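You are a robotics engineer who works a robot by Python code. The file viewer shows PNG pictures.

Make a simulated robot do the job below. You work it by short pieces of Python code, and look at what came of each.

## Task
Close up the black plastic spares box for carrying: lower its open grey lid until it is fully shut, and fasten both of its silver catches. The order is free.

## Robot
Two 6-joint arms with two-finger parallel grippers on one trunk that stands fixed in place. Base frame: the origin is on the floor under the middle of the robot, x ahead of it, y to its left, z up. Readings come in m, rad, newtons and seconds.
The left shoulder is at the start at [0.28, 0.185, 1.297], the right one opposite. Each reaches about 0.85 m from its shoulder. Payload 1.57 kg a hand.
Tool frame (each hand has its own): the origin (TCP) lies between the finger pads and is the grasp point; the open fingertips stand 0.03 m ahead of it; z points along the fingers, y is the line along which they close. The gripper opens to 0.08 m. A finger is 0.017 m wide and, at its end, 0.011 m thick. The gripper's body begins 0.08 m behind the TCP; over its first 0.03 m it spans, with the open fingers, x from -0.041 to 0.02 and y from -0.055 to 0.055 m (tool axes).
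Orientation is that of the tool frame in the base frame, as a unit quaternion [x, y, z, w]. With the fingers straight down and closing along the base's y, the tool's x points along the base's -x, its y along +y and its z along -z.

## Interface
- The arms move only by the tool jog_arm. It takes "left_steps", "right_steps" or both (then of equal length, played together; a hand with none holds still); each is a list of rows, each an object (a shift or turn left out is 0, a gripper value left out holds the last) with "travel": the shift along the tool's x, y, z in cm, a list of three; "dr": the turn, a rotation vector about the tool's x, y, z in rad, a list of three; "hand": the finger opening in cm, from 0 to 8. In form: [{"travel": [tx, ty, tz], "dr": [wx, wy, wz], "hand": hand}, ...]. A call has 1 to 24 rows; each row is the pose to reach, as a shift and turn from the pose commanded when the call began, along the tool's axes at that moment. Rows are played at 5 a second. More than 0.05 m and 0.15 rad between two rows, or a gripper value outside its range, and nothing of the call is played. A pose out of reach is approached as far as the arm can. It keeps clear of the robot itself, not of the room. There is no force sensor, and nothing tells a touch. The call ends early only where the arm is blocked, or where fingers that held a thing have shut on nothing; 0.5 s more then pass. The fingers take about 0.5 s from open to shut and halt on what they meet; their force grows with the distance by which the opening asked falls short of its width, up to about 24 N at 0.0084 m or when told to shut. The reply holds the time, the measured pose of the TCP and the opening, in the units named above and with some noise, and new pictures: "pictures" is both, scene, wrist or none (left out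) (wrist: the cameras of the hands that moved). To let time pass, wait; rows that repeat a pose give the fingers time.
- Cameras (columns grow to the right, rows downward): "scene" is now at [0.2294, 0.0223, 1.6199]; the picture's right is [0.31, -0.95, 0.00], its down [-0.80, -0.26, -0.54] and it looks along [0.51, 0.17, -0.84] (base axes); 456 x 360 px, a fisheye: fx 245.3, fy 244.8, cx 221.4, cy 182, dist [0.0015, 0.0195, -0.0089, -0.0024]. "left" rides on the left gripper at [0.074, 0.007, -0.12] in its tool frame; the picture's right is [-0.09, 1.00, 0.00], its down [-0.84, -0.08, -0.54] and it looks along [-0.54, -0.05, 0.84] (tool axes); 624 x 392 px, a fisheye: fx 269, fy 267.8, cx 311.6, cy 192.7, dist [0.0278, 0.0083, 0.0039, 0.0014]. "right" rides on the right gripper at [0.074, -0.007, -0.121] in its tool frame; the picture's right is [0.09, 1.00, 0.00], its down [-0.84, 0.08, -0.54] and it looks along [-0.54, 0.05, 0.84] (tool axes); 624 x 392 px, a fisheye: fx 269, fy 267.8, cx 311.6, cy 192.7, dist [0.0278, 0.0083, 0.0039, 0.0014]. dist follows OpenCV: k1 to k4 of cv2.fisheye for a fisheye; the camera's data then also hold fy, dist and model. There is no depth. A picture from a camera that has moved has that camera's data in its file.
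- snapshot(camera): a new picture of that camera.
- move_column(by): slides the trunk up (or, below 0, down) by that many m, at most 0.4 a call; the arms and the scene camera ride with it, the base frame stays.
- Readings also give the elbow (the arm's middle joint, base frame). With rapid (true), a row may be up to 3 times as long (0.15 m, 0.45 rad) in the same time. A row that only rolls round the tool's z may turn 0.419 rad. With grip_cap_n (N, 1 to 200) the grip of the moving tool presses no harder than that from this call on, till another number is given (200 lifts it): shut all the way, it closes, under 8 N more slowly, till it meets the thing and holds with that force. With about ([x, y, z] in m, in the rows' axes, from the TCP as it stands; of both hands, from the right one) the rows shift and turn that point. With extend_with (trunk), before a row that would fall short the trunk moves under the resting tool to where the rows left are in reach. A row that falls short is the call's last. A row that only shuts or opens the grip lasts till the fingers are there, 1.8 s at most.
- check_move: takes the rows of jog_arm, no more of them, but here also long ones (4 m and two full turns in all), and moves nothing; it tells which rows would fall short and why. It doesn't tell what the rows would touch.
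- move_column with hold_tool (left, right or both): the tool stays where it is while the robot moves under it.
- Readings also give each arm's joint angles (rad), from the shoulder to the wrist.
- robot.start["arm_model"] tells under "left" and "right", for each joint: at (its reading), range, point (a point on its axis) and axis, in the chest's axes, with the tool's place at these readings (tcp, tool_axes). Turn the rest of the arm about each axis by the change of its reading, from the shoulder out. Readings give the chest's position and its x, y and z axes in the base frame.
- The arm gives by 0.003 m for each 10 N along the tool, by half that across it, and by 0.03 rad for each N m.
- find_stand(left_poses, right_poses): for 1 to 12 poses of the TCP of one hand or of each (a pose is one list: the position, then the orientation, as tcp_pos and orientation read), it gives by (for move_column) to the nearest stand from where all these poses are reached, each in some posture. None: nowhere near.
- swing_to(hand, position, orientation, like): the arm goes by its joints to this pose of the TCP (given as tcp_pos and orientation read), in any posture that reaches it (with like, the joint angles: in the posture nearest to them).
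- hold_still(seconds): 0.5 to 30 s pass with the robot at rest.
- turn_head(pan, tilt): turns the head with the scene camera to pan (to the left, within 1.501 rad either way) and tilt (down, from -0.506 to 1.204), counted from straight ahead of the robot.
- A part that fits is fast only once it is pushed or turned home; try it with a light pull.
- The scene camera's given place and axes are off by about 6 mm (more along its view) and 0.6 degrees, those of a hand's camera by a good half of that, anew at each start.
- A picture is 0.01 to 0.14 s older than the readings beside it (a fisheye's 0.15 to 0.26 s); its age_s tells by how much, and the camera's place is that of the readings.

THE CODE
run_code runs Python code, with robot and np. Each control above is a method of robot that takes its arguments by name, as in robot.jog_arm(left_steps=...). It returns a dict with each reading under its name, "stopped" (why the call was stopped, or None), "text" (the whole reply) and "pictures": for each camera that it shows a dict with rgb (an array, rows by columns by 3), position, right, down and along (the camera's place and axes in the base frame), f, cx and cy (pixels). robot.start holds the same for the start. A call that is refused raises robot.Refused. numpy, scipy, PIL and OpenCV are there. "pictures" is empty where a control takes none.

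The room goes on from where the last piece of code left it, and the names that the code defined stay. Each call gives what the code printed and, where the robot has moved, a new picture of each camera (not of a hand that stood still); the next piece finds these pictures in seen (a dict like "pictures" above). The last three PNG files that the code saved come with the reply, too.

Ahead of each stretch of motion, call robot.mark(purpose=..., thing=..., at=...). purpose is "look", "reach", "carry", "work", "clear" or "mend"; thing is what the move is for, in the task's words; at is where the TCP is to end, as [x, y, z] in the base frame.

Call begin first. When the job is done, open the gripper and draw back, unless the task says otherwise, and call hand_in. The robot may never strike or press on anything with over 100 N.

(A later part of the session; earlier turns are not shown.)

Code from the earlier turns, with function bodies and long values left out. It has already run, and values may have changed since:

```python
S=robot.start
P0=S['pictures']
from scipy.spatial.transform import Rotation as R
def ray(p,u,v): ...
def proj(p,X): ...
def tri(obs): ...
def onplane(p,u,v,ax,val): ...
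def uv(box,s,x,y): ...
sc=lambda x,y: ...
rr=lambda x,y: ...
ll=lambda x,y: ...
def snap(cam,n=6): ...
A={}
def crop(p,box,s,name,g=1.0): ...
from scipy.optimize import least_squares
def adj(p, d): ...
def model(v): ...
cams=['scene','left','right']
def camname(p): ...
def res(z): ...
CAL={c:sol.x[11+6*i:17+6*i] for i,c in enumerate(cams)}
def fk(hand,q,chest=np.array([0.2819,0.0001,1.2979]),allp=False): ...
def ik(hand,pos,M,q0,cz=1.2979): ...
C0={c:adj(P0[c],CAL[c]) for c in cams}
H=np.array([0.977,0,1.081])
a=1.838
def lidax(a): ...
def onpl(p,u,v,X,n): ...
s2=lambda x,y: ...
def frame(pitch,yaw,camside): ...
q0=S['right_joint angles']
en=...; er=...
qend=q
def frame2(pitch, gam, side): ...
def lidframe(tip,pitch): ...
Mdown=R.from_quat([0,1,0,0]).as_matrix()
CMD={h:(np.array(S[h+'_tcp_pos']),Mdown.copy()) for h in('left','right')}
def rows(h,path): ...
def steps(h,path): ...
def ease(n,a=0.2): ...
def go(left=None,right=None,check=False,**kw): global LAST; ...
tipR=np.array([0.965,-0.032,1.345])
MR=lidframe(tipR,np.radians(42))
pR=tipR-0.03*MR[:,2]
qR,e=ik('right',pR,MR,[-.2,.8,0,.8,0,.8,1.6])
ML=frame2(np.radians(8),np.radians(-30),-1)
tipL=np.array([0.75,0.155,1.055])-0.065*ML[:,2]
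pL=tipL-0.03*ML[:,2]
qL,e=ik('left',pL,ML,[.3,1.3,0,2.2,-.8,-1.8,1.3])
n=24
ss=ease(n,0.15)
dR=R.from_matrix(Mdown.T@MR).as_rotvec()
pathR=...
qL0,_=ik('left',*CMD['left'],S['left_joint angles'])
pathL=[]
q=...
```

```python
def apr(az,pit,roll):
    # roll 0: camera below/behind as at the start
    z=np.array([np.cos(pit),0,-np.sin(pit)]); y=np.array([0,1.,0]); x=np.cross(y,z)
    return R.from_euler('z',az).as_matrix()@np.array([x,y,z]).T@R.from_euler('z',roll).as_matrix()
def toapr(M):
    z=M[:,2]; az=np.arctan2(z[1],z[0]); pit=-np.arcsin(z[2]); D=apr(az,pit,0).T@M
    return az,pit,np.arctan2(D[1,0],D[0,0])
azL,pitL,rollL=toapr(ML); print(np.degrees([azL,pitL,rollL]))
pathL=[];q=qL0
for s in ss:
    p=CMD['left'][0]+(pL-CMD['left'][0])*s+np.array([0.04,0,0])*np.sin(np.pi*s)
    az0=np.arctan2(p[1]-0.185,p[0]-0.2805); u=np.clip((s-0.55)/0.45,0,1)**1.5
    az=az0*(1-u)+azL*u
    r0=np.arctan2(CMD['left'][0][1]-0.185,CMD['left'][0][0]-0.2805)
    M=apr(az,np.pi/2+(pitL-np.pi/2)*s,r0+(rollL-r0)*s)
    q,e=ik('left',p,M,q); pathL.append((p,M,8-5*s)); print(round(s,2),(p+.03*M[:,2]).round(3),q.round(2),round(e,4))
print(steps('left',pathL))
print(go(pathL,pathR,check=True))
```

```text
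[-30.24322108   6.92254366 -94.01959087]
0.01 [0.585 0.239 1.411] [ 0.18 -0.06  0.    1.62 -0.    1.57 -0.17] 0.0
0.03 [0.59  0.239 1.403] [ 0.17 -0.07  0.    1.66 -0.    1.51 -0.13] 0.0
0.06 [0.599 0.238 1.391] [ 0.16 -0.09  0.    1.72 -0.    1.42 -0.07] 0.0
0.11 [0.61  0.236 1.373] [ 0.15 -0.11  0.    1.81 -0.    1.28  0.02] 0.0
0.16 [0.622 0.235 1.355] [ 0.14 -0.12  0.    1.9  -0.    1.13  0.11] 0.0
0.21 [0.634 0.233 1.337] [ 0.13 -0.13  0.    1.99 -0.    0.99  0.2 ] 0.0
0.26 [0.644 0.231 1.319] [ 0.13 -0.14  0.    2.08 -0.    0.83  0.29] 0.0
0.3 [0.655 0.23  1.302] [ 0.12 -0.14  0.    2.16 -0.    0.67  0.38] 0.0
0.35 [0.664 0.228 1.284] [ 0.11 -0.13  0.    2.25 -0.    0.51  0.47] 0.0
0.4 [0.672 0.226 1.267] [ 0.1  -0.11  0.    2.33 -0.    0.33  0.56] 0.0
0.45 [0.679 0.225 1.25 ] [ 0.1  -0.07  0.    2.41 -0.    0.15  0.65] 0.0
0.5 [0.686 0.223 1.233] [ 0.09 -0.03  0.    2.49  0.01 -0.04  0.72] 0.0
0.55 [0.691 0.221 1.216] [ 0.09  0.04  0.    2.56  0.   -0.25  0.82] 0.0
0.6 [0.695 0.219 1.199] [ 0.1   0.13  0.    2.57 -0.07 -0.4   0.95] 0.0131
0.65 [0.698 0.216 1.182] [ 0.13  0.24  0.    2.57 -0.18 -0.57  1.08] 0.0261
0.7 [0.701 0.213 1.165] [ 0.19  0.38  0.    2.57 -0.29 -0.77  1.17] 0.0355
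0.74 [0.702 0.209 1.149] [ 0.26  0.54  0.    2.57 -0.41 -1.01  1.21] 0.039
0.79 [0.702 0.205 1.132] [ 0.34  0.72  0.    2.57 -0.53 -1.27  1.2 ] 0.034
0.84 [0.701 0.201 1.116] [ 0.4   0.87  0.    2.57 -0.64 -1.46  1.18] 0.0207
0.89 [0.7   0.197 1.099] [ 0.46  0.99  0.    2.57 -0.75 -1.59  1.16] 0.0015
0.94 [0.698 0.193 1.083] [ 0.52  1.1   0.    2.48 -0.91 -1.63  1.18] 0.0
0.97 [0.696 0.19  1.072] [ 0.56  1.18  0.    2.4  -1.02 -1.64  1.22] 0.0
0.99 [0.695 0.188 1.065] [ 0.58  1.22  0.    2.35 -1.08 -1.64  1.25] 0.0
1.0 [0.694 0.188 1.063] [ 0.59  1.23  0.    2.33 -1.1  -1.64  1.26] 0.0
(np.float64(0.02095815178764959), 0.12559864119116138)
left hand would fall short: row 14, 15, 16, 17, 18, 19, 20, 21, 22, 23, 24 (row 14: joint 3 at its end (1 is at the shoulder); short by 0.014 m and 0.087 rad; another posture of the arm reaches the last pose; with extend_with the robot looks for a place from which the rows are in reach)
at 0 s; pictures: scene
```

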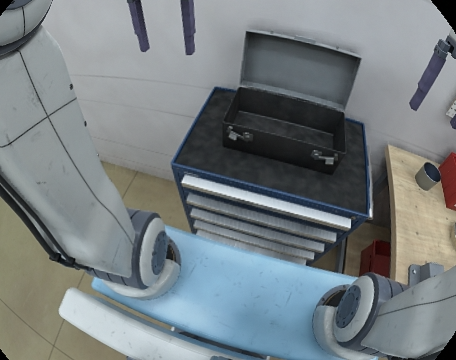

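```python
pathL=[];q=qL0
for s in ss:
    p=CMD['left'][0]+(pL-CMD['left'][0])*s+np.array([0.085,0.025,0])*np.sin(np.pi*s**1.7)
    az0=np.arctan2(p[1]-0.185,p[0]-0.2805); u=np.clip((s-0.6)/0.4,0,1)**1.3
    az=az0*(1-u)+azL*u
    M=apr(az,np.pi/2+(pitL-np.pi/2)*s,r0+(rollL-r0)*s)
    q,e=ik('left',p,M,q); pathL.append((p,M,8-5*s)); print(round(s,2),(p+.03*M[:,2]).round(3),q.round(2),round(e,4))
print(steps('left',pathL))
print(go(pathL,pathR,check=True))
```

```text
0.01 [0.584 0.239 1.411] [ 0.18 -0.06  0.    1.63 -0.    1.57 -0.17] 0.0
0.03 [0.587 0.239 1.403] [ 0.17 -0.08  0.    1.67 -0.    1.51 -0.13] 0.0
0.06 [0.593 0.238 1.391] [ 0.17 -0.1   0.    1.74 -0.    1.42 -0.07] 0.0
0.11 [0.603 0.238 1.373] [ 0.16 -0.13  0.    1.83 -0.    1.28  0.02] 0.0
0.16 [0.615 0.238 1.355] [ 0.16 -0.14  0.    1.92 -0.    1.14  0.11] 0.0
0.21 [0.628 0.239 1.337] [ 0.15 -0.15  0.    2.   -0.    0.99  0.2 ] 0.0
0.26 [0.641 0.239 1.319] [ 0.15 -0.14  0.    2.08 -0.    0.83  0.29] 0.0
0.3 [0.656 0.24  1.302] [ 0.15 -0.13  0.    2.15 -0.    0.67  0.38] 0.0
0.35 [0.671 0.241 1.284] [ 0.14 -0.1   0.    2.22 -0.    0.51  0.47] 0.0
0.4 [0.686 0.242 1.267] [ 0.14 -0.06  0.    2.28 -0.    0.34  0.56] 0.0
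0.45 [0.701 0.243 1.25 ] [ 0.14 -0.    0.    2.33 -0.    0.16  0.65] 0.0
0.5 [0.715 0.244 1.233] [ 0.13  0.06  0.    2.38  0.02 -0.03  0.71] 0.0
0.55 [0.728 0.245 1.216] [ 0.13  0.14  0.    2.42  0.   -0.22  0.82] 0.0
0.6 [0.739 0.244 1.199] [ 0.13  0.23  0.    2.46  0.   -0.41  0.91] 0.0
0.65 [0.747 0.243 1.182] [ 0.15  0.33  0.    2.49 -0.09 -0.62  1.03] 0.0
0.7 [0.752 0.239 1.165] [ 0.19  0.44  0.    2.52 -0.2  -0.82  1.13] 0.0
0.74 [0.753 0.234 1.149] [ 0.24  0.56  0.    2.53 -0.31 -1.03  1.2 ] 0.0
0.79 [0.75  0.228 1.132] [ 0.3   0.69  0.    2.52 -0.43 -1.21  1.23] 0.0
0.84 [0.743 0.22  1.116] [ 0.37  0.82  0.    2.5  -0.57 -1.38  1.25] 0.0
0.89 [0.732 0.211 1.099] [ 0.44  0.95  0.    2.47 -0.73 -1.5   1.25] 0.0
0.94 [0.717 0.201 1.083] [ 0.51  1.08  0.    2.42 -0.89 -1.58  1.25] 0.0
0.97 [0.705 0.193 1.072] [ 0.55  1.17  0.    2.37 -1.01 -1.62  1.25] 0.0
0.99 [0.697 0.189 1.065] [ 0.58  1.22  0.    2.34 -1.08 -1.64  1.26] 0.0
1.0 [0.694 0.188 1.063] [ 0.59  1.23  0.    2.33 -1.1  -1.64  1.26] 0.0
(np.float64(0.023998005134855352), 0.12898490692961165)
every row is in reach
at 0 s; pictures: scene
```

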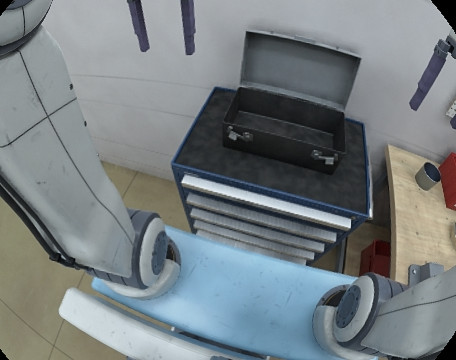

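```python
robot.mark(purpose='reach',thing='grey lid (right hand) and left silver catch (left hand)',at=[float(v) for v in pR])
r=go(pathL,pathR)
B={c:snap(c,4)[0] for c in cams}
crop(B['right'],(0,0,624,392),2,'a.png'); crop(B['left'],(0,0,624,392),2,'b.png',.8)
```

```text
left pos [0.6684, 0.2045, 1.067] err mm [-0.1  2.   0.5] rot err [-0.004  0.     0.   ] open 0.0311 q [0.592, 1.229, 0.0, 2.33, -1.11, -1.637, 1.271]
right pos [0.943, -0.0372, 1.3645] err mm [-0.  -0.3 -0.3] rot err [0.    0.003 0.002] open 0.0309 q [-0.222, 0.614, 0.0, 1.187, 0.0, 0.492, 1.717]
stopped None clock 5.5 chest [0.282, 0.0001, 1.2979]
at 5 s; pictures: scene, right, left, a.png, b.png
```

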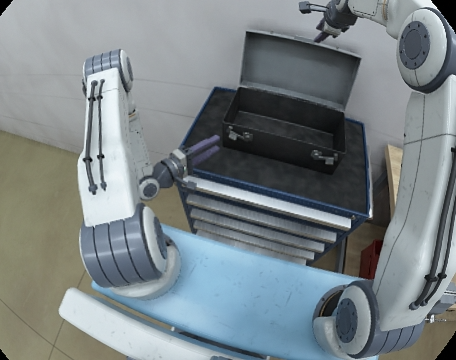

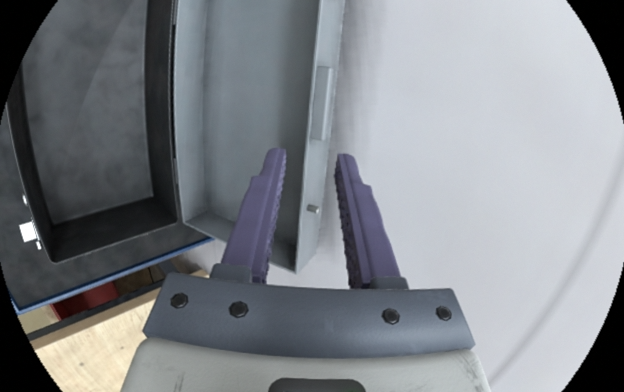

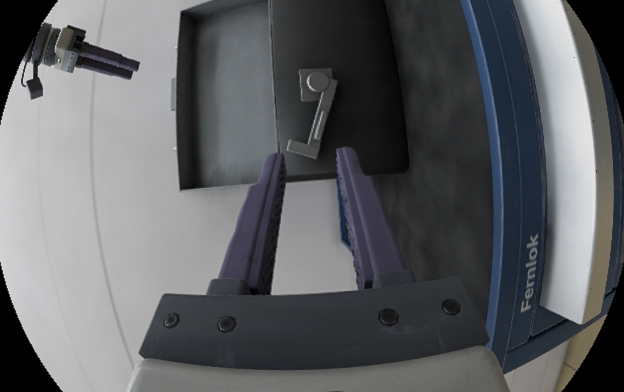

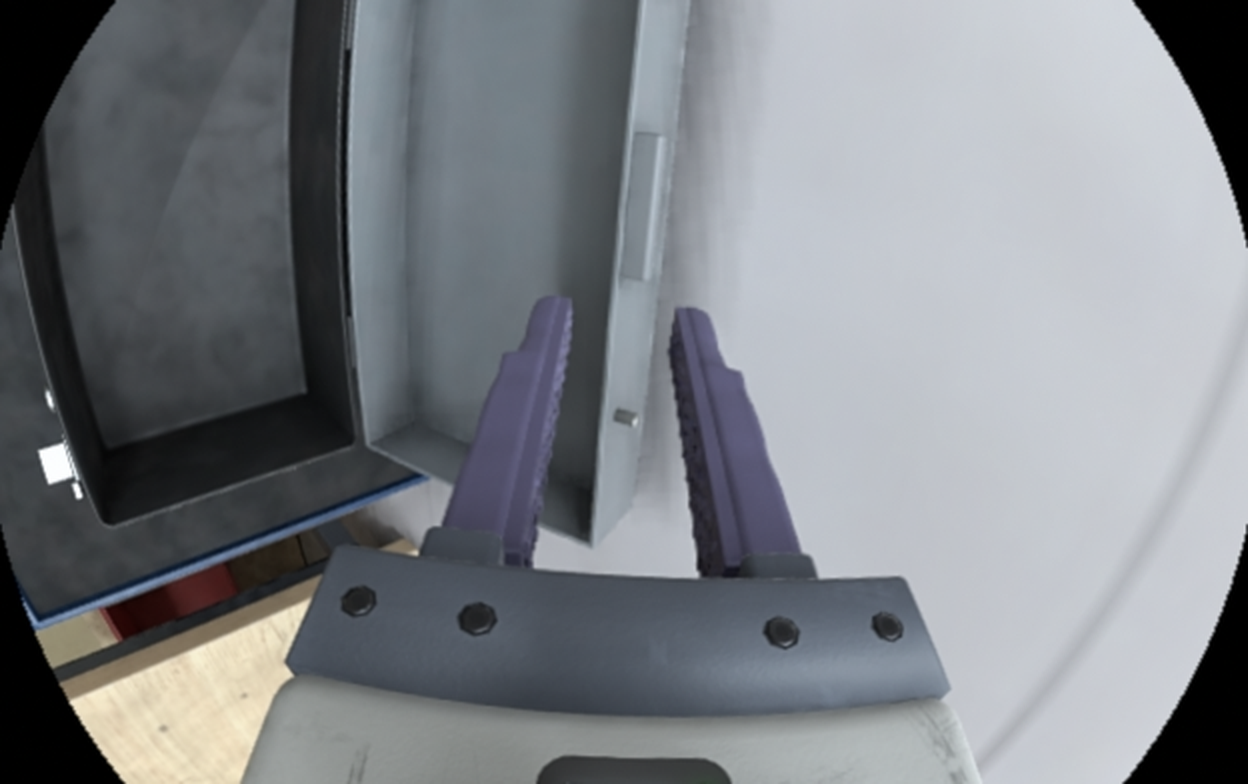

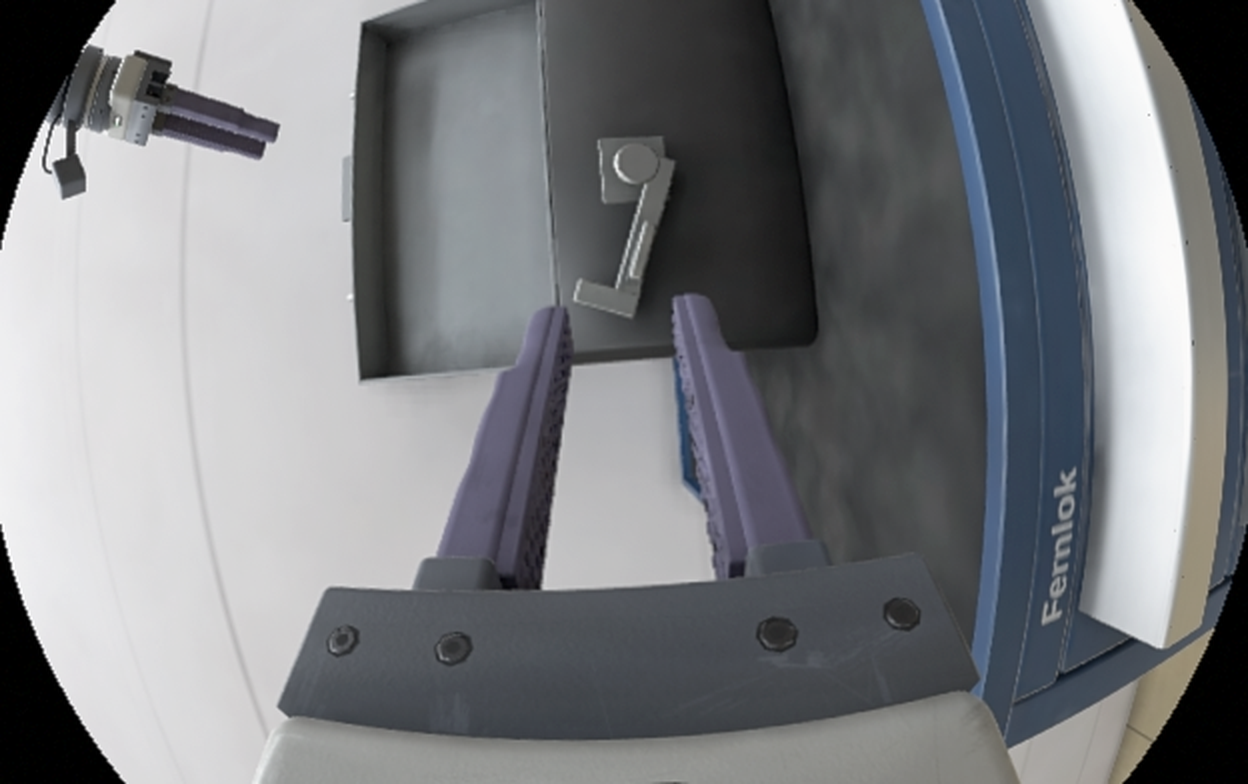

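```python
crop(B['right'],(250,50,390,280),5,'a.png',1.0)
crop(B['left'],(255,55,375,185),9,'b.png',.8)
crop(B['left'],(100,0,300,200),6,'c.png',1.0)
```

```text
at 5 s; pictures: a.png, b.png, c.png
```

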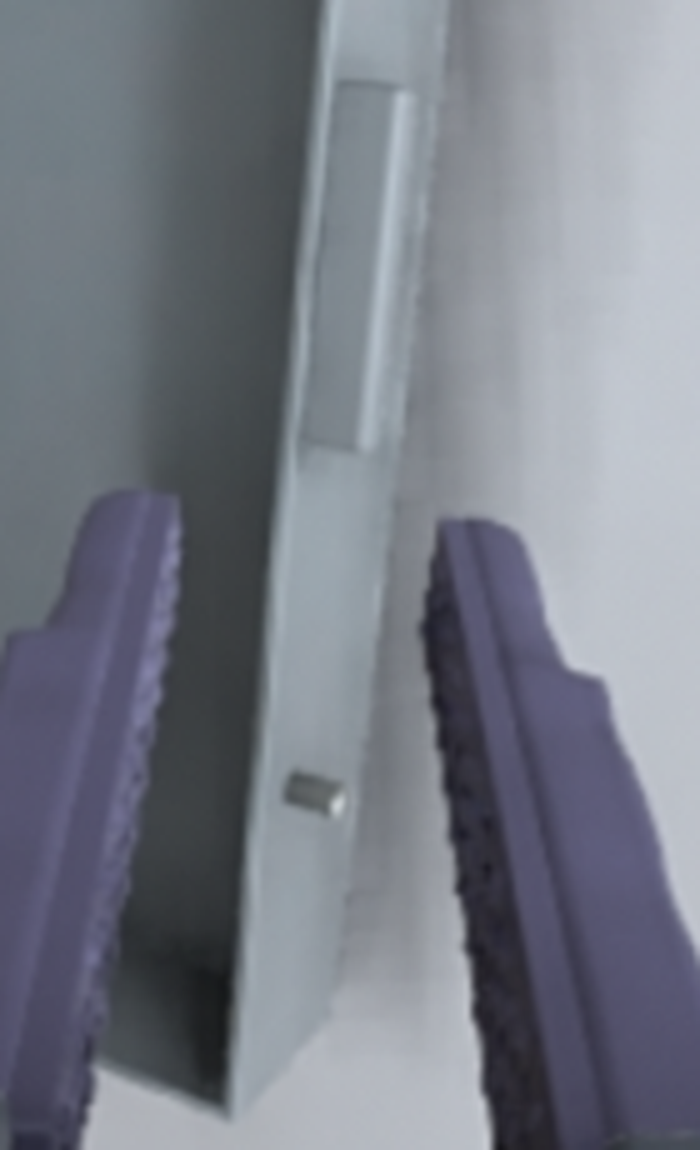

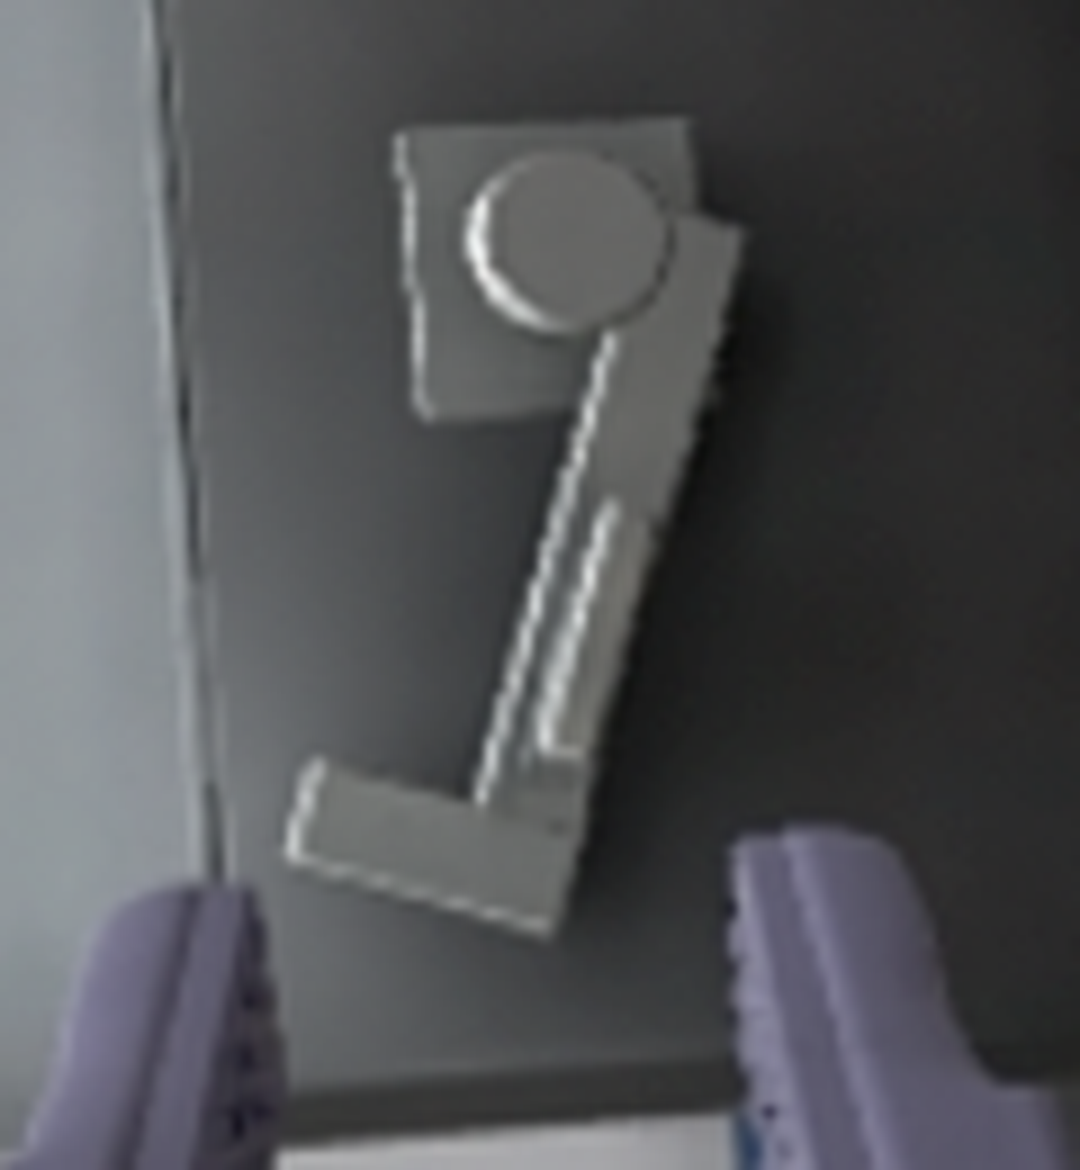

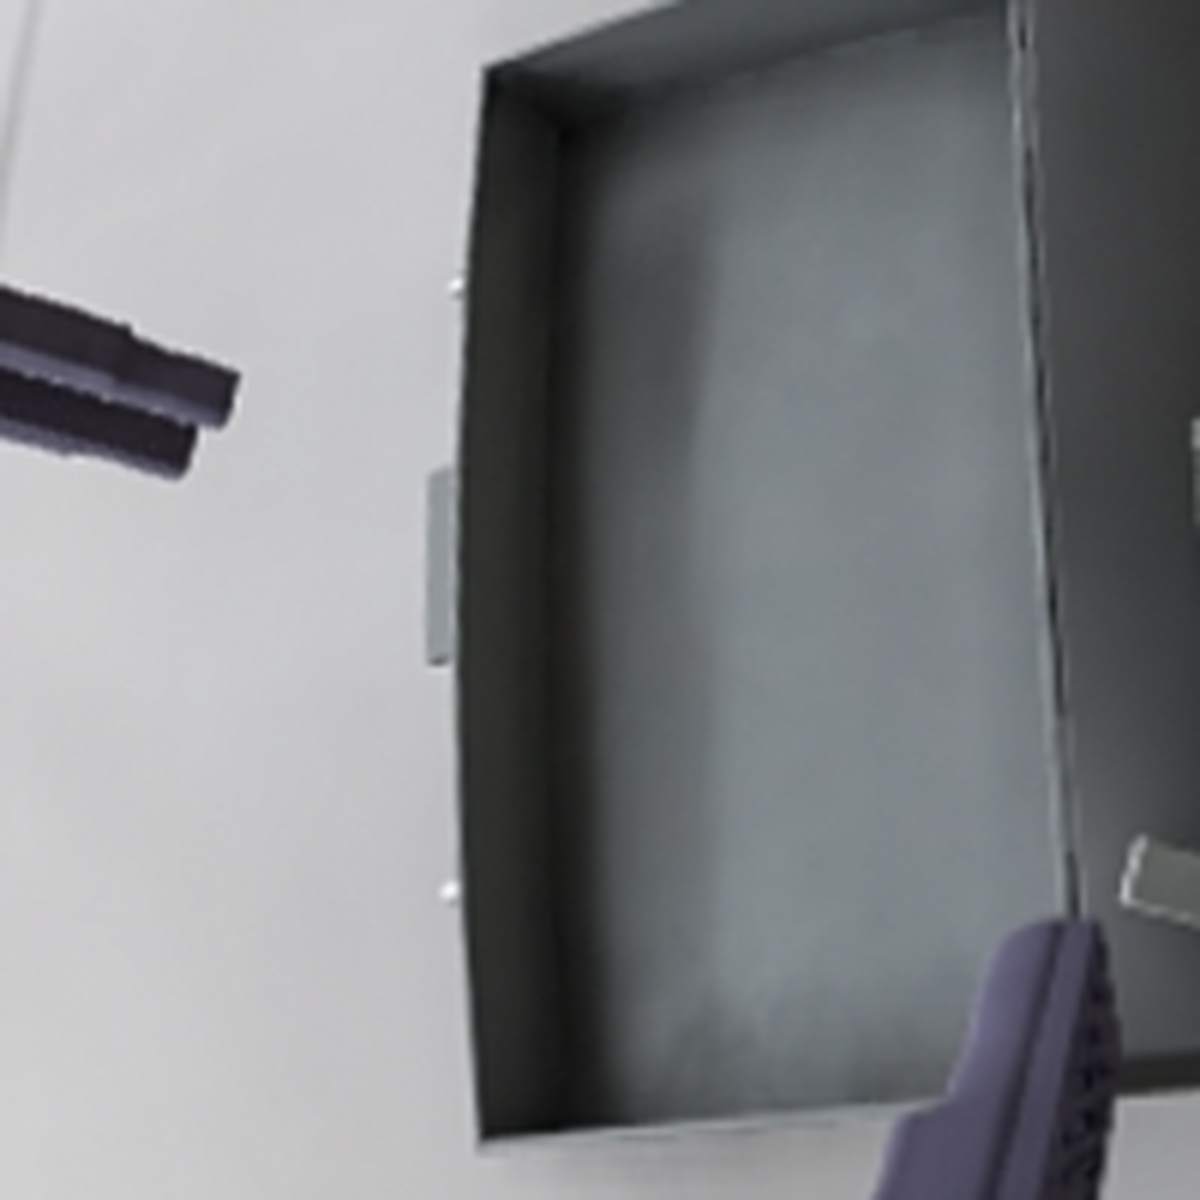

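```python
ra=lambda x,y:('right',B['right'],*uv((250,50),5,x,y))
r2=lambda x,y:('right',B['right'],*uv((0,0),2,x,y))
l2=lambda x,y:('left',B['left'],*uv((0,0),2,x,y))
lb=lambda x,y:('left',B['left'],*uv((255,55),9,x,y))
lc=lambda x,y:('left',B['left'],*uv((100,0),6,x,y))
s0=lambda x,y:('scene',*sc(x,y)); r0_=lambda x,y:('right',*rr(x,y)); l0=lambda x,y:('left',*ll(x,y))
s13=lambda x,y:('scene',A['scene'],*uv((262,22),13,x,y))
zl1=lambda x,y:('left',A['left'],*uv((248,147),11,x,y-420)); zr1=lambda x,y:('right',A['right'],*uv((315,150),11,x-560,y-420))
zr2=lambda x,y:('right',A['right'],*uv((428,163),11,x,y-750)); zl2=lambda x,y:('left',A['left'],*uv((135,161),11,x-560,y-750))
zs1=lambda x,y:('scene',A['scene'],*uv((220,118),14,x,y)); zs2=lambda x,y:('scene',A['scene'],*uv((305,142),14,x-560,y))
O={
'FL top':[s0(138,642),r0_(918,300),l0(893,210)],
'FR top':[s0(875,830),r0_(122,230),l0(88,292),r2(106,527)],
'BL top':[s0(238,430),l0(942,580)],
'BR top':[s0(866,580),r0_(86,580),r2(360,445)],
'FL bot':[s0(138,790),l0(900,100),l2(820,345)],
'FR bot':[s0(795,958),r0_(125,117),l0(195,178)],
'lidL':[s0(277,97),lc(478,1147)],'lidR':[s0(969,260),lc(482,64),ra(230,1122)],
'lidRtop':[ra(330,1015)],'lidRh':[r2(367,447),r0_(83,592)],'lidLh':[l0(945,590)],
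'lipL':[lc(427,664),ra(396,88),s13(435,182)],'lipR':[lc(430,472),ra(358,449),s13(700,250)],
'lipbL':[ra(338,81),s13(420,220)],'lipbR':[ra(302,440),s13(688,288)],
'lipfL':[ra(414,90)],'lipfR':[ra(374,446)],
'pinR':[ra(338,801),lc(452,286)],'pinL':[lc(443,890)],'pinbR':[ra(292,787)],
'pivL':[lb(580,238),zl1(115,622),zr2(145,908),zs1(380,280)],'pivR':[zr1(982,620),zl2(940,905),zs2(715,195)],
'tab1L':[lb(628,505),zl1(262,495),zr2(298,828),zs1(217,312)],'tab2L':[lb(560,752),zl1(382,503),zr2(398,862),zs1(120,262)],
'tab1R':[zr1(848,505),zl2(793,826),zs2(845,305),r2(39,449)],'tab2R':[zr1(722,503),zl2(692,862),zs2(950,308),r2(48,485)],
'hk1L':[lb(552,938)],'hk2L':[lb(745,230)],'hk3L':[lb(300,862)],'hk4L':[lb(325,762)],'hk5L':[lb(490,805)],
'fRu':[ra(441,520)],'fRl':[ra(178,495)],'fLu':[lb(250,888)],'fLl':[lb(735,840)],
'cRl':[lc(232,400)],'cRu':[lc(191,452)],
}
par=dict(xf=.768,yc=0,yaw=0,W=.396,D=.206,zb=.963,zt=1.081,ang=1.84,hx=.002,hz=.001,WL=.4,L=.21,hl=.05,n1=.012,th=.005,ll=.018,lw=.035,pn=.02,pl=.014,py=.111,pz=1.053,px=-.012,ha=.26,off=.008,t1=.033,t2=.053,tx=-.032,ax=-.01,hw=.004,r2=.063,r1=.055,hb=.012,fx=.006)
keys=list(par)
TB={h:(np.array(LAST[h+'_tcp_pos']),R.from_quat(LAST[h+'_orientation']).as_matrix()) for h in('left','right')}
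CT={'left':np.array([0.074,0.007,-0.12]),'right':np.array([0.074,-0.007,-0.121])}
for h in TB: print(h,(TB[h][1].T@(B[h]['position']-TB[h][0])).round(4))
def model2(v):
    g=type('o',(),dict(zip(keys,v)))
    Rz=R.from_euler('z',g.yaw).as_matrix()
    T=lambda x,y,z: Rz@np.array([x,y,0])+[g.xf,g.yc,z]
    ca,sa=np.cos(g.ang),np.sin(g.ang)
    Ld=lambda r,y,n: T(g.D+g.hx-r*ca+n*sa,y,g.zt+g.hz+r*sa+n*ca)
    m={}
    for s,sg in(('L',1),('R',-1)):
        m['F%s top'%s]=T(0,sg*g.W/2,g.zt);m['B%s top'%s]=T(g.D,sg*g.W/2,g.zt);m['F%s bot'%s]=T(0,sg*g.W/2,g.zb)
        m['lid'+s]=Ld(g.L,sg*g.WL/2,0);m['lid%stop'%s]=Ld(g.L,sg*g.WL/2,g.hl);m['lid%sh'%s]=Ld(g.hx,sg*g.WL/2,0)
        m['lip'+s]=Ld(g.L+g.ll,sg*g.lw,g.n1);m['lipb'+s]=Ld(g.L,sg*g.lw,g.n1);m['lipf'+s]=Ld(g.L+g.ll,sg*g.lw,g.n1+g.th)
        m['pin'+s]=Ld(g.L+g.pl,sg*g.py,g.pn);m['pinb'+s]=Ld(g.L,sg*g.py,g.pn)
        Hk=lambda x,r,t:T(x,sg*(g.py+r*np.cos(g.ha)-t*np.sin(g.ha)),g.pz+r*np.sin(g.ha)+t*np.cos(g.ha))
        m['piv'+s]=Hk(g.px,0,0);m['tab1'+s]=Hk(g.tx,g.t1,-g.off);m['tab2'+s]=Hk(g.tx,g.t2,-g.off)
        m['hk1'+s]=Hk(g.ax,g.r2,-g.off-g.hw);m['hk2'+s]=Hk(g.ax,-.003,-g.off-g.hw);m['hk3'+s]=Hk(g.ax,g.r2,g.hb);m['hk4'+s]=Hk(g.ax,g.r1,g.hb);m['hk5'+s]=Hk(g.ax,g.r1,-g.off+g.hw)
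    for s,h,up in(('L','left',-1),('R','right',1)):
        M=TB[h][1]; p=B[h]['position']-M@CT[h]
        m['f%su'%s]=p+M@[g.fx,up*.0155,.03];m['f%sl'%s]=p+M@[g.fx,-up*.0155,.03]
        m['c%su'%s]=p+M@[0,up*.017,.03];m['c%sl'%s]=p+M@[0,-up*.022,.03]
    return m,g
v0=np.array([par[k] for k in keys]); N=len(keys)
def res2(z,verbose=False):
    m,g=model2(z[:N]); out=[]
    for k,o in O.items():
        for c,p,u,v in o:
            i=cams.index(c); e=proj(adj(p,z[N+6*i:N+6+6*i]),m[k])-[u,v]
            w=1.2 if ' ' in k else 0.6
            out+=list(e/w)
            if verbose and np.abs(e).max()>1.2: print(k,c,e.round(1))
    for i,c in enumerate(cams):
        s=1 if c=='scene' else .6
        out+=list(z[N+6*i:N+3+6*i]/(0.004*s))+list(z[N+3+6*i:N+6+6*i]/(0.007*s))
    out+=list((z[:N]-v0)/np.array([.3 if k in('ang','ha') else .02 for k in keys]))
    out+=[(g.L-g.D-g.hx)/.002,(g.fx-.006)/.002,(g.ax-g.px-.001)/.002]
    return np.array(out)
sol=least_squares(res2,np.r_[v0,np.zeros(18)],loss='soft_l1')
cov=np.linalg.inv(sol.jac.T@sol.jac)
print({n:(round(float(a),4),round(float(s),4)) for n,a,s in zip(keys,sol.x,np.sqrt(np.diag(cov)))})
print(np.round(sol.x[N:].reshape(3,6),4),sol.cost); res2(sol.x,True)
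CAL={c:sol.x[N+6*i:N+6+6*i] for i,c in enumerate(cams)}
MM,G=model2(sol.x[:N])
for k in('lipL','lipR','lipfL','lipfR','lidL','lidR','pivL','pivR','tab1L','tab2L'): print(k,MM[k].round(4))
```

```text
left [ 0.0737  0.0065 -0.1214]
right [ 0.0742 -0.0086 -0.1204]
{'xf': (0.768, 0.0014), 'yc': (0.0012, 0.0004), 'yaw': (-0.0048, 0.0023), 'W': (0.3975, 0.0018), 'D': (0.2047, 0.0018), 'zb': (0.9612, 0.0018), 'zt': (1.0793, 0.0021), 'ang': (1.8358, 0.0093), 'hx': (0.0012, 0.0016), 'hz': (0.0082, 0.0033), 'WL': (0.3967, 0.0016), 'L': (0.2055, 0.0022), 'hl': (0.0534, 0.0017), 'n1': (0.0028, 0.0018), 'th': (0.0077, 0.0014), 'll': (0.0118, 0.0006), 'lw': (0.0339, 0.0003), 'pn': (0.0118, 0.0018), 'pl': (0.0123, 0.0009), 'py': (0.1115, 0.0005), 'pz': (1.0433, 0.0008), 'px': (-0.0094, 0.0015), 'ha': (0.3501, 0.0098), 'off': (0.0107, 0.0008), 't1': (0.032, 0.0008), 't2': (0.0562, 0.0008), 'tx': (-0.0321, 0.0012), 'ax': (-0.0154, 0.0024), 'hw': (0.0045, 0.0004), 'r2': (0.0694, 0.0008), 'r1': (0.0593, 0.0007), 'hb': (0.0092, 0.0009), 'fx': (0.0082, 0.0007)}
[[-0.0012  0.0019  0.003  -0.0039 -0.0077  0.0037]
 [ 0.0002 -0.0002  0.0043  0.0014  0.0041  0.0114]
 [ 0.0012 -0.0009 -0.0035 -0.0032 -0.001   0.0022]] 42.1222714515585
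FL top right [0.3 1.2]
FR top left [-1.4  1.1]
BR top scene [-0.3  1.2]
BR top right [ 0.3 -1.2]
FR bot left [-1.4  1.2]
pinL left [1.3 0.2]
fRu right [-2.3 -0.7]
fLl left [-1.6  0.3]
lipL [1.0337 0.0338 1.2965]
lipR [ 1.0334 -0.0341  1.2965]
lipfL [1.0411 0.0338 1.2945]
lipfR [ 1.0408 -0.0341  1.2945]
lidL [1.0287 0.1982 1.2859]
lidR [ 1.0268 -0.1984  1.2859]
pivL [0.7591 0.1127 1.0433]
pivR [ 0.758  -0.1103  1.0433]
tab1L [0.7366 0.1465 1.0443]
tab2L [0.7367 0.1692 1.0525]
at 5 s; pictures: none, as the robot has not moved
```

```python
def cal(c,p): return adj(p,CAL[c])
for o in(lb(172,40),lb(192,400),lb(225,860),lc(1027,30)):
    print(onplane(cal('left',o[1]),o[2],o[3],0,0.768).round(4))
for o in(l2(770,5),l2(798,170),l2(818,320)):
    print(onplane(cal('left',o[1]),o[2],o[3],0,0.768).round(4))
H=np.array([0.9735,-0.015,1.085]); 
rim=np.array([1.028,-0.015,1.286]); L0=np.linalg.norm(rim-H); a0=np.arctan2(rim[2]-H[2],H[0]-rim[0]); print(L0,np.degrees(a0))
def lidpose(a,p,ov,gap,Lr,slack=0.0):
    er,en=lidax(a); Dp=H+(Lr+0.012)*er+0.011*en
    d=np.array([np.cos(p),0,-np.sin(p)]); u=np.array([np.sin(p),0,np.cos(p)])
    tip=Dp+ov*d+(slack-gap/2)*u
    M=lidframe(tip,p)
    return tip-0.03*M[:,2],M
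for p in(38,39,40,41,42):
    P_,M=lidpose(a0,np.radians(p),0.013,0.021,L0,0.001); q,e=ik('right',P_,M,qR); print(p,(P_+.03*M[:,2]).round(4),q.round(2),round(e,4))
```

```text
[0.768  0.0839 1.0821]
[0.768  0.1246 1.0824]
[0.768  0.1719 1.0825]
[0.768  0.0191 1.0821]
[0.768  0.0135 0.9607]
[0.768  0.1136 0.9626]
[0.768  0.1889 0.9617]
0.20825765292060705 105.17066509890347
38 [ 1.0462 -0.015   1.2792] [-0.22  0.96  0.    0.82  0.    0.45  1.7 ] 0.0
39 [ 1.0459 -0.015   1.2791] [-0.22  0.97  0.    0.78  0.    0.49  1.71] 0.0
40 [ 1.0456 -0.015   1.2791] [-0.22  0.98  0.    0.74  0.    0.53  1.71] 0.0
41 [ 1.0453 -0.015   1.279 ] [-0.22  1.    0.    0.7   0.    0.58  1.71] 0.0
42 [ 1.0451 -0.015   1.2789] [-0.22  1.02  0.    0.65  0.    0.62  1.72] 0.0
at 5 s; pictures: none, as the robot has not moved
```

```python
def line(h,p1,M1,n,hand=None,start=None,a=0.25):
    p0,M0=CMD[h] if start is None else start[:2]
    w=R.from_matrix(M0.T@M1).as_rotvec()
    return [(p0+(p1-p0)*s,M0@R.from_rotvec(w*s).as_matrix(),hand) for s in ease(n,a)]
P_,M=lidpose(a0,np.radians(43),0.013,0.021,L0,0.001)
robot.mark(purpose='reach',thing='lip of the grey lid',at=[float(v) for v in P_])
r=go(right=line('right',P_,M,8))
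C={c:snap(c,3)[0] for c in cams}
crop(C['right'],(250,70,390,230),7,'a.png'); crop(C['left'],(130,50,230,150),8,'b.png')
for k in('lipL','lipfL','lipbL','pinR','lidR'): print(k,((proj(cal('right',C['right']),MM[k])-[250,70]+.5)*7).round())
```

```text
right pos [1.022, -0.0191, 1.2982] err mm [-1.1  0.7 -0.9] rot err [-0.001 -0.005  0.005] open 0.0309 q [-0.22, 1.031, 0.0, 0.613, 0.0, 0.661, 1.717]
stopped None clock 7.7 chest [0.2818, 0.0001, 1.2979]
lipL [588. 132.]
lipfL [625. 135.]
lipbL [447. 117.]
pinR [ 454. 1545.]
lidR [ 271. 1994.]
at 8 s; pictures: scene, right, a.png, b.png
```

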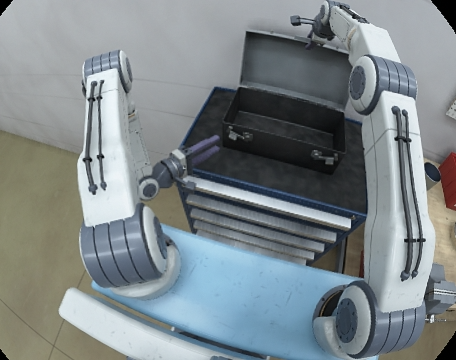

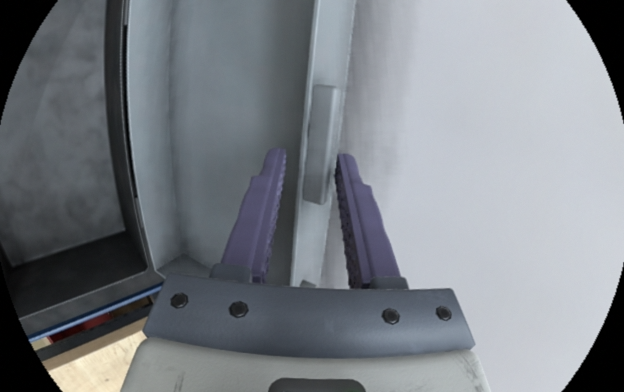

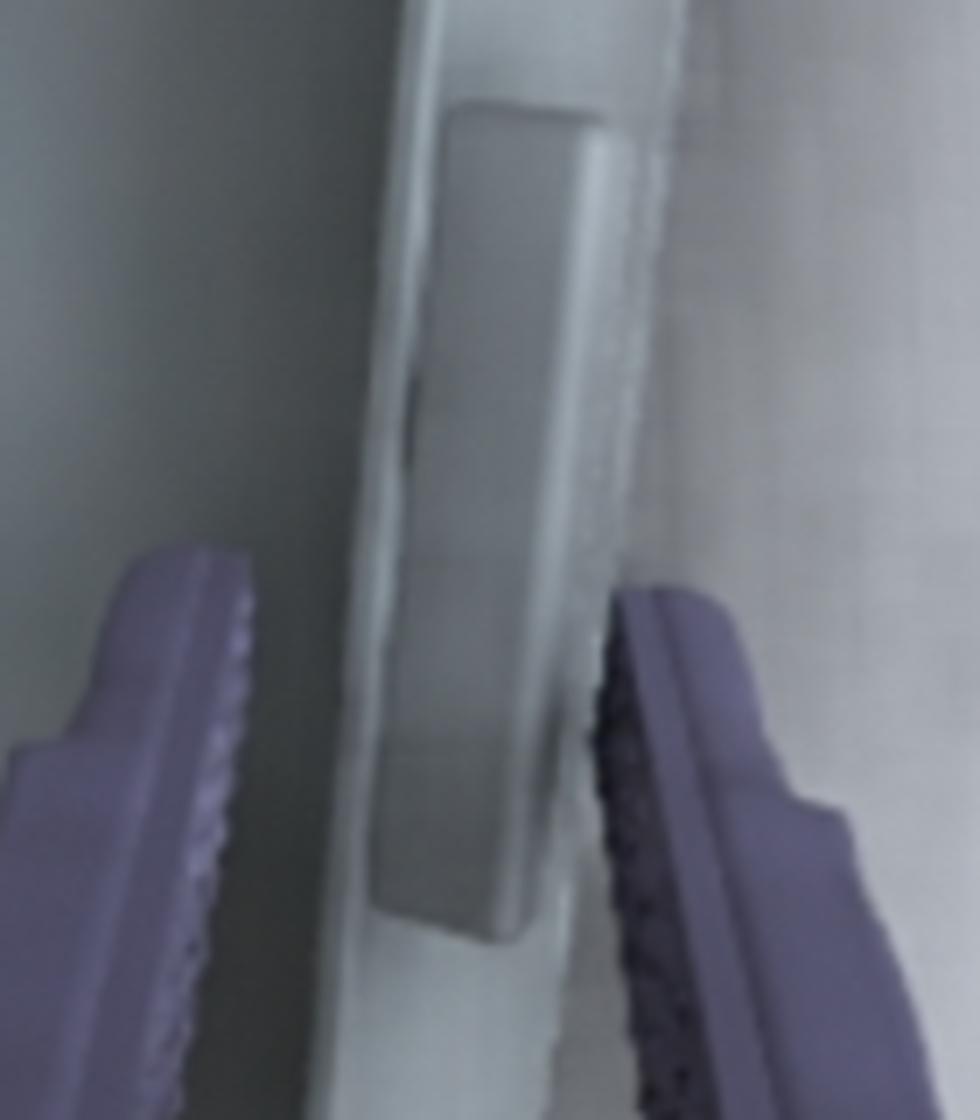

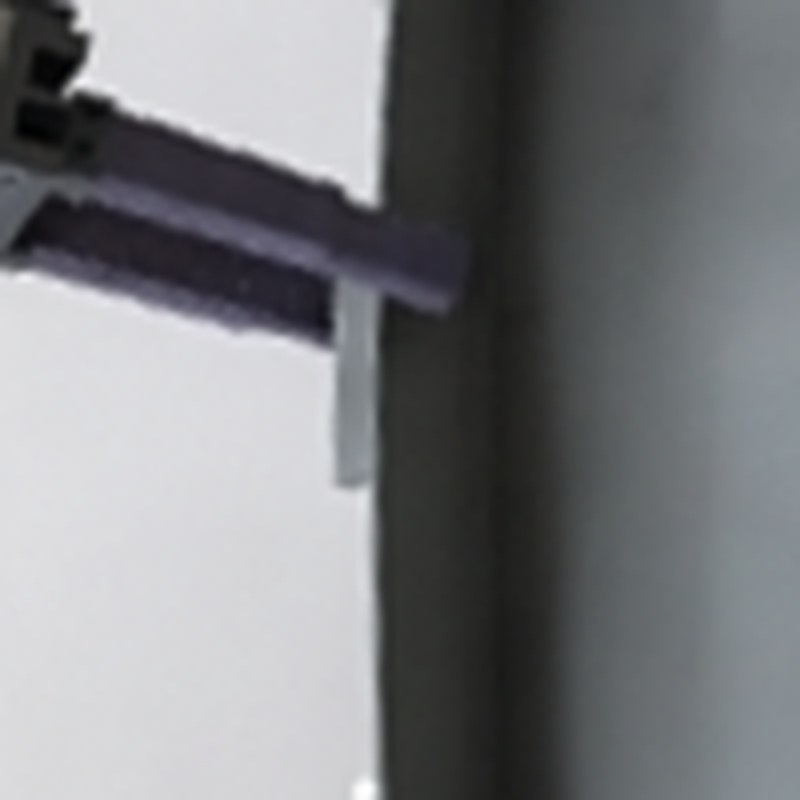

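```python
rc=lambda x,y:(cal('right',C['right']),*uv((250,70),7,x,y))
rb=lambda x,y:(cal('right',B['right']),*uv((250,50),5,x,y))
lB=lambda x,y:(cal('left',B['left']),*uv((100,0),6,x,y))
er,en=lidax(a0)
pT=C['right']['position']-CMD['right'][1]@CT['right']; print(pT,CMD['right'][0])
for k,o in {'lipbL':[rb(338,81),rc(448,104)],'lipbR':[rb(302,440),rc(370,905)],'lipL':[rb(394,88),rc(582,120),lB(427,664)],'lipR':[rb(358,449),rc(497,942),lB(430,472)],'lipfR':[rb(374,446),rc(530,930)]}.items():
    X,e=tri(o); print(k,X.round(4),'r,n',round((X-H)@er-L0,4),round((X-H)@en,4),'tool',(CMD['right'][1].T@(X-pT)).round(4),e)
for k,o in{'rim outer':rc(375,560),'rim inner':rc(357,560)}.items():
    X=onpl(*o,H,en); print(k,X.round(4),round((X-H)@er-L0,4),(CMD['right'][1].T@(X-pT)).round(4))
```

```text
[ 1.02080938 -0.0195116   1.29686502] [ 1.02312967 -0.01981693  1.29908381]
lipbL [1.0392 0.0346 1.2779] r,n -0.0049 0.0129 tool [ 0.0492 -0.0013  0.0347] [array([-0.2, -0.1]), array([0.3, 0.1])]
lipbR [ 1.0318 -0.0345  1.2837] r,n -0.0012 0.0043 tool [-0.0175 -0.0022  0.0144] [array([-0.1, -0. ]), array([0.1, 0. ])]
lipL [1.0329 0.0344 1.2967] r,n 0.0116 0.0019 tool [0.0518 0.0081 0.0175] [array([ 0.3, -1.2]), array([0.3, 0.5]), array([ 0.1, -0.5])]
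lipR [ 1.0332 -0.0337  1.2967] r,n 0.0117 0.0022 tool [-0.0155  0.0083  0.0068] [array([0.2, 0.1]), array([-0.5,  0.5]), array([0. , 0.2])]
lipfR [ 1.0375 -0.0335  1.297 ] r,n 0.0131 0.0063 tool [-0.0157  0.0115  0.0098] [array([ 0.1, -0. ]), array([-0.2, -0. ])]
rim outer [ 1.0276 -0.002   1.2846] -0.0015 [ 0.0151 -0.0044  0.016 ]
rim inner [ 1.0272 -0.0023  1.283 ] -0.0031 [ 0.0147 -0.0058  0.0167]
at 8 s; pictures: none, as the robot has not moved
```

```python
from scipy.interpolate import PchipInterpolator as PI
AA=[0,15,30,45,60,80,105.2]
fp=PI(AA,[1,12,22,31,38,43,43]); fov=PI(AA,[.008,.008,.0085,.009,.0095,.011,.015])
def lidpose2(ad,gap,off=np.zeros(3),slack=0.001,dr=0):
    a=np.radians(ad); p=np.radians(float(fp(ad))); Lr=0.2055+(L0-0.2055)*min(1,ad/90)+dr
    er,en=lidax(a); Dp=H+(Lr+0.012)*er+0.008*en+off
    d=np.array([np.cos(p),0,-np.sin(p)]); u=np.array([np.sin(p),0,np.cos(p)])
    tip=Dp+float(fov(ad))*d+(slack-gap/2)*u
    M=lidframe(tip,p)
    return tip-0.03*M[:,2],M
path=[(*lidpose2(105.2,0.021,np.array([.002,0,.002]),0.0013),2.0)]*2
for s in ease(18,0.25):
    ad=105.2+(55-105.2)*s
    path.append((*lidpose2(ad,0.021,np.array([.002,0,.002])*(1-.5*s),0.0013),2.0))
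q=qR
for w in path[1::2]:
    q,e=ik('right',w[0],w[1],q); print((w[0]+.03*w[1][:,2]).round(4),q.round(2))
print(steps('right',path)); t=go(right=path,check=True); print(t)
if 'every row' in t:
    robot.mark(purpose='work',thing='grey lid: lower it',at=[float(v) for v in path[-1][0]])
    r=go(right=path,grip_cap_n=8)
    D1={c:snap(c,3)[0] for c in cams}
    crop(D1['right'],(250,70,390,230),7,'a.png')
```

```text
[ 1.0457 -0.015   1.2805] [-0.22  1.05  0.    0.57  0.    0.69  1.72]
[ 1.0393 -0.015   1.2825] [-0.22  1.    0.    0.66  0.    0.65  1.72]
[ 1.02   -0.015   1.2874] [-0.23  0.89  0.    0.87  0.    0.55  1.72]
[ 0.9907 -0.015   1.2915] [-0.23  0.76  0.    1.1   0.    0.45  1.73]
[ 0.9614 -0.015   1.2917] [-0.24  0.66  0.    1.29  0.    0.36  1.74]
[ 0.9326 -0.015   1.288 ] [-0.25  0.57  0.    1.46  0.    0.27  1.74]
[ 0.905  -0.015   1.2806] [-0.27  0.49  0.    1.64  0.    0.13  1.74]
[ 0.879  -0.015   1.2697] [-0.28  0.44  0.    1.82 -0.01 -0.03  1.76]
[ 0.8627 -0.015   1.2606] [-0.28  0.41  0.    1.92 -0.   -0.14  1.74]
[ 0.8574 -0.015   1.2572] [-0.29  0.41  0.    1.96 -0.   -0.18  1.74]
(np.float64(0.014839209294998124), 0.023723731324351568)
every row is in reach
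right pos [0.8345, -0.0219, 1.2754] err mm [0.7 0.1 1. ] rot err [0.001 0.003 0.001] open 0.021 q [-0.284, 0.405, 0.0, 1.951, -0.021, -0.175, 1.759]
stopped None clock 12.0 chest [0.2819, 0.0001, 1.2979]
at 12 s; pictures: scene, right, a.png
```

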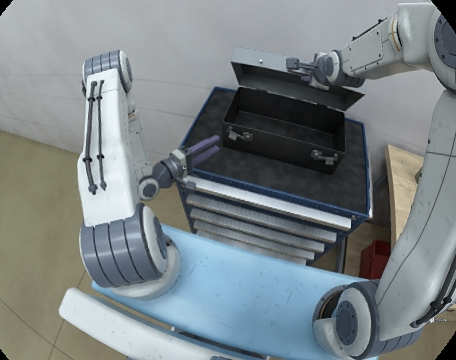

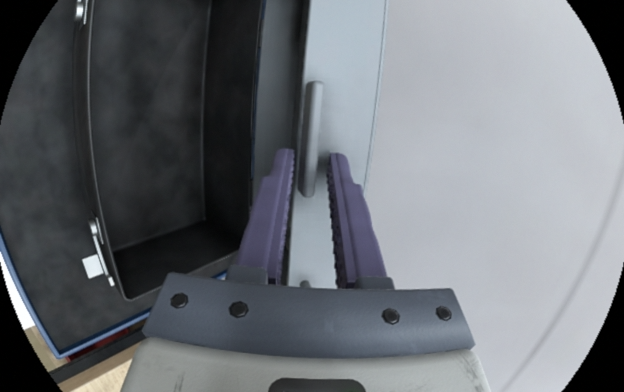

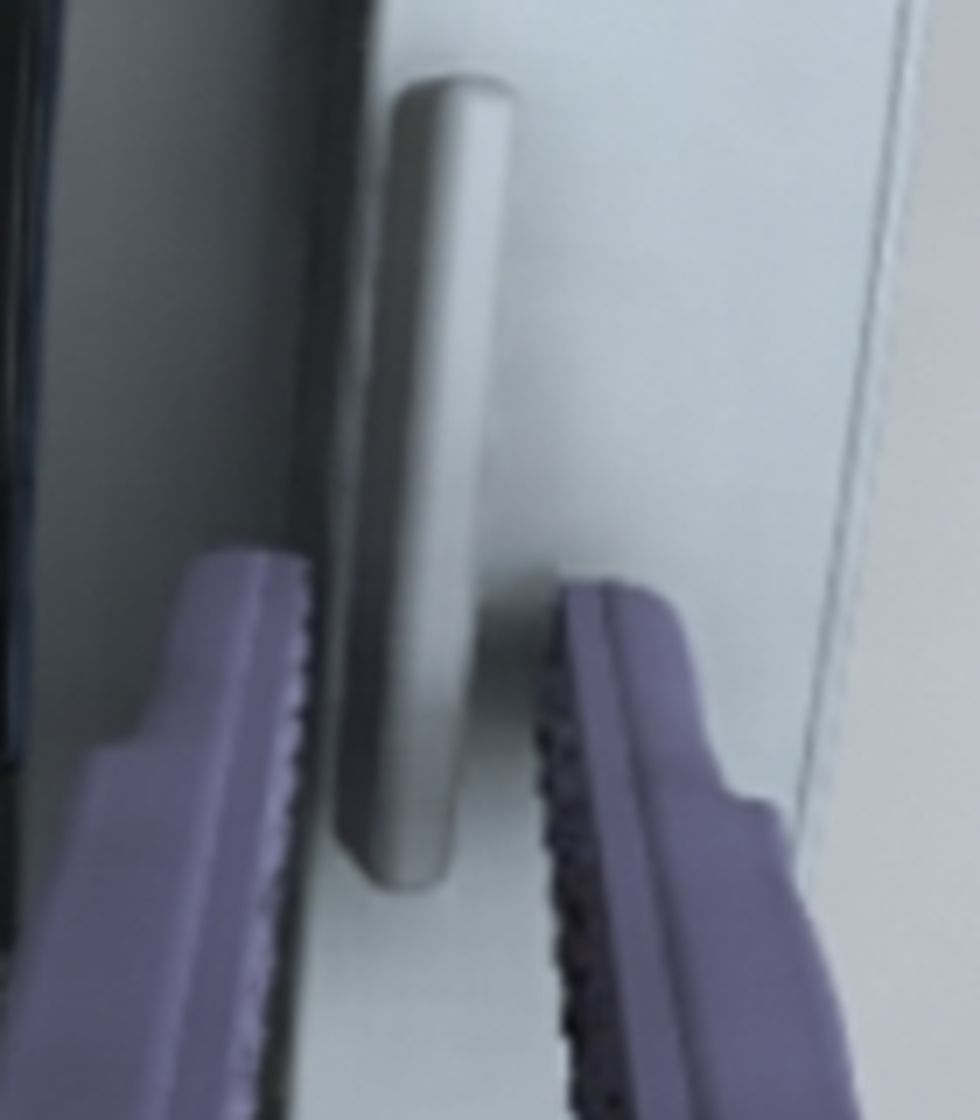

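```python
def lipcheck(p,pL_,pR_):
    c=cal('right',p); M=CMD['right'][1]; pT=p['position']-M@CT['right']
    o,d1=ray(c,*uv((250,70),7,*pL_)); _,d2=ray(c,*uv((250,70),7,*pR_))
    t=np.linalg.lstsq(np.array([d1,-d2]).T,np.array([0,0.068,0]),rcond=None)[0]
    X1,X2=o+t[0]*d1,o+t[1]*d2
    a,b=M.T@(X1-pT),M.T@(X2-pT); mid=b+(a-b)*(0-b[0])/(a[0]-b[0])
    print('by length',X1.round(4),X2.round(4),'tool',mid.round(4),'radius',np.linalg.norm(((X1+X2)/2-H)[[0,2]]).round(4))
    X1=o+d1*(0.0342-o[1])/d1[1];X2=o+d2*(-0.0338-o[1])/d2[1]
    print('by y',X1.round(4),X2.round(4), 'cam tcp - cmd',(pT-CMD['right'][0]).round(4))
lipcheck(D1['right'],(485,98),(412,885))
crop(D1['left'],(100,0,300,240),5,'a.png',1.0)
```

```text
by length [0.8474 0.0333 1.2642] [ 0.8472 -0.0347  1.264 ] tool [ 0.     -0.0001  0.0188] radius 0.2191
by y [0.8581 0.0342 1.2571] [ 0.8453 -0.0338  1.2653] cam tcp - cmd [-0.0013 -0.0014  0.0005]
at 12 s; pictures: a.png
```

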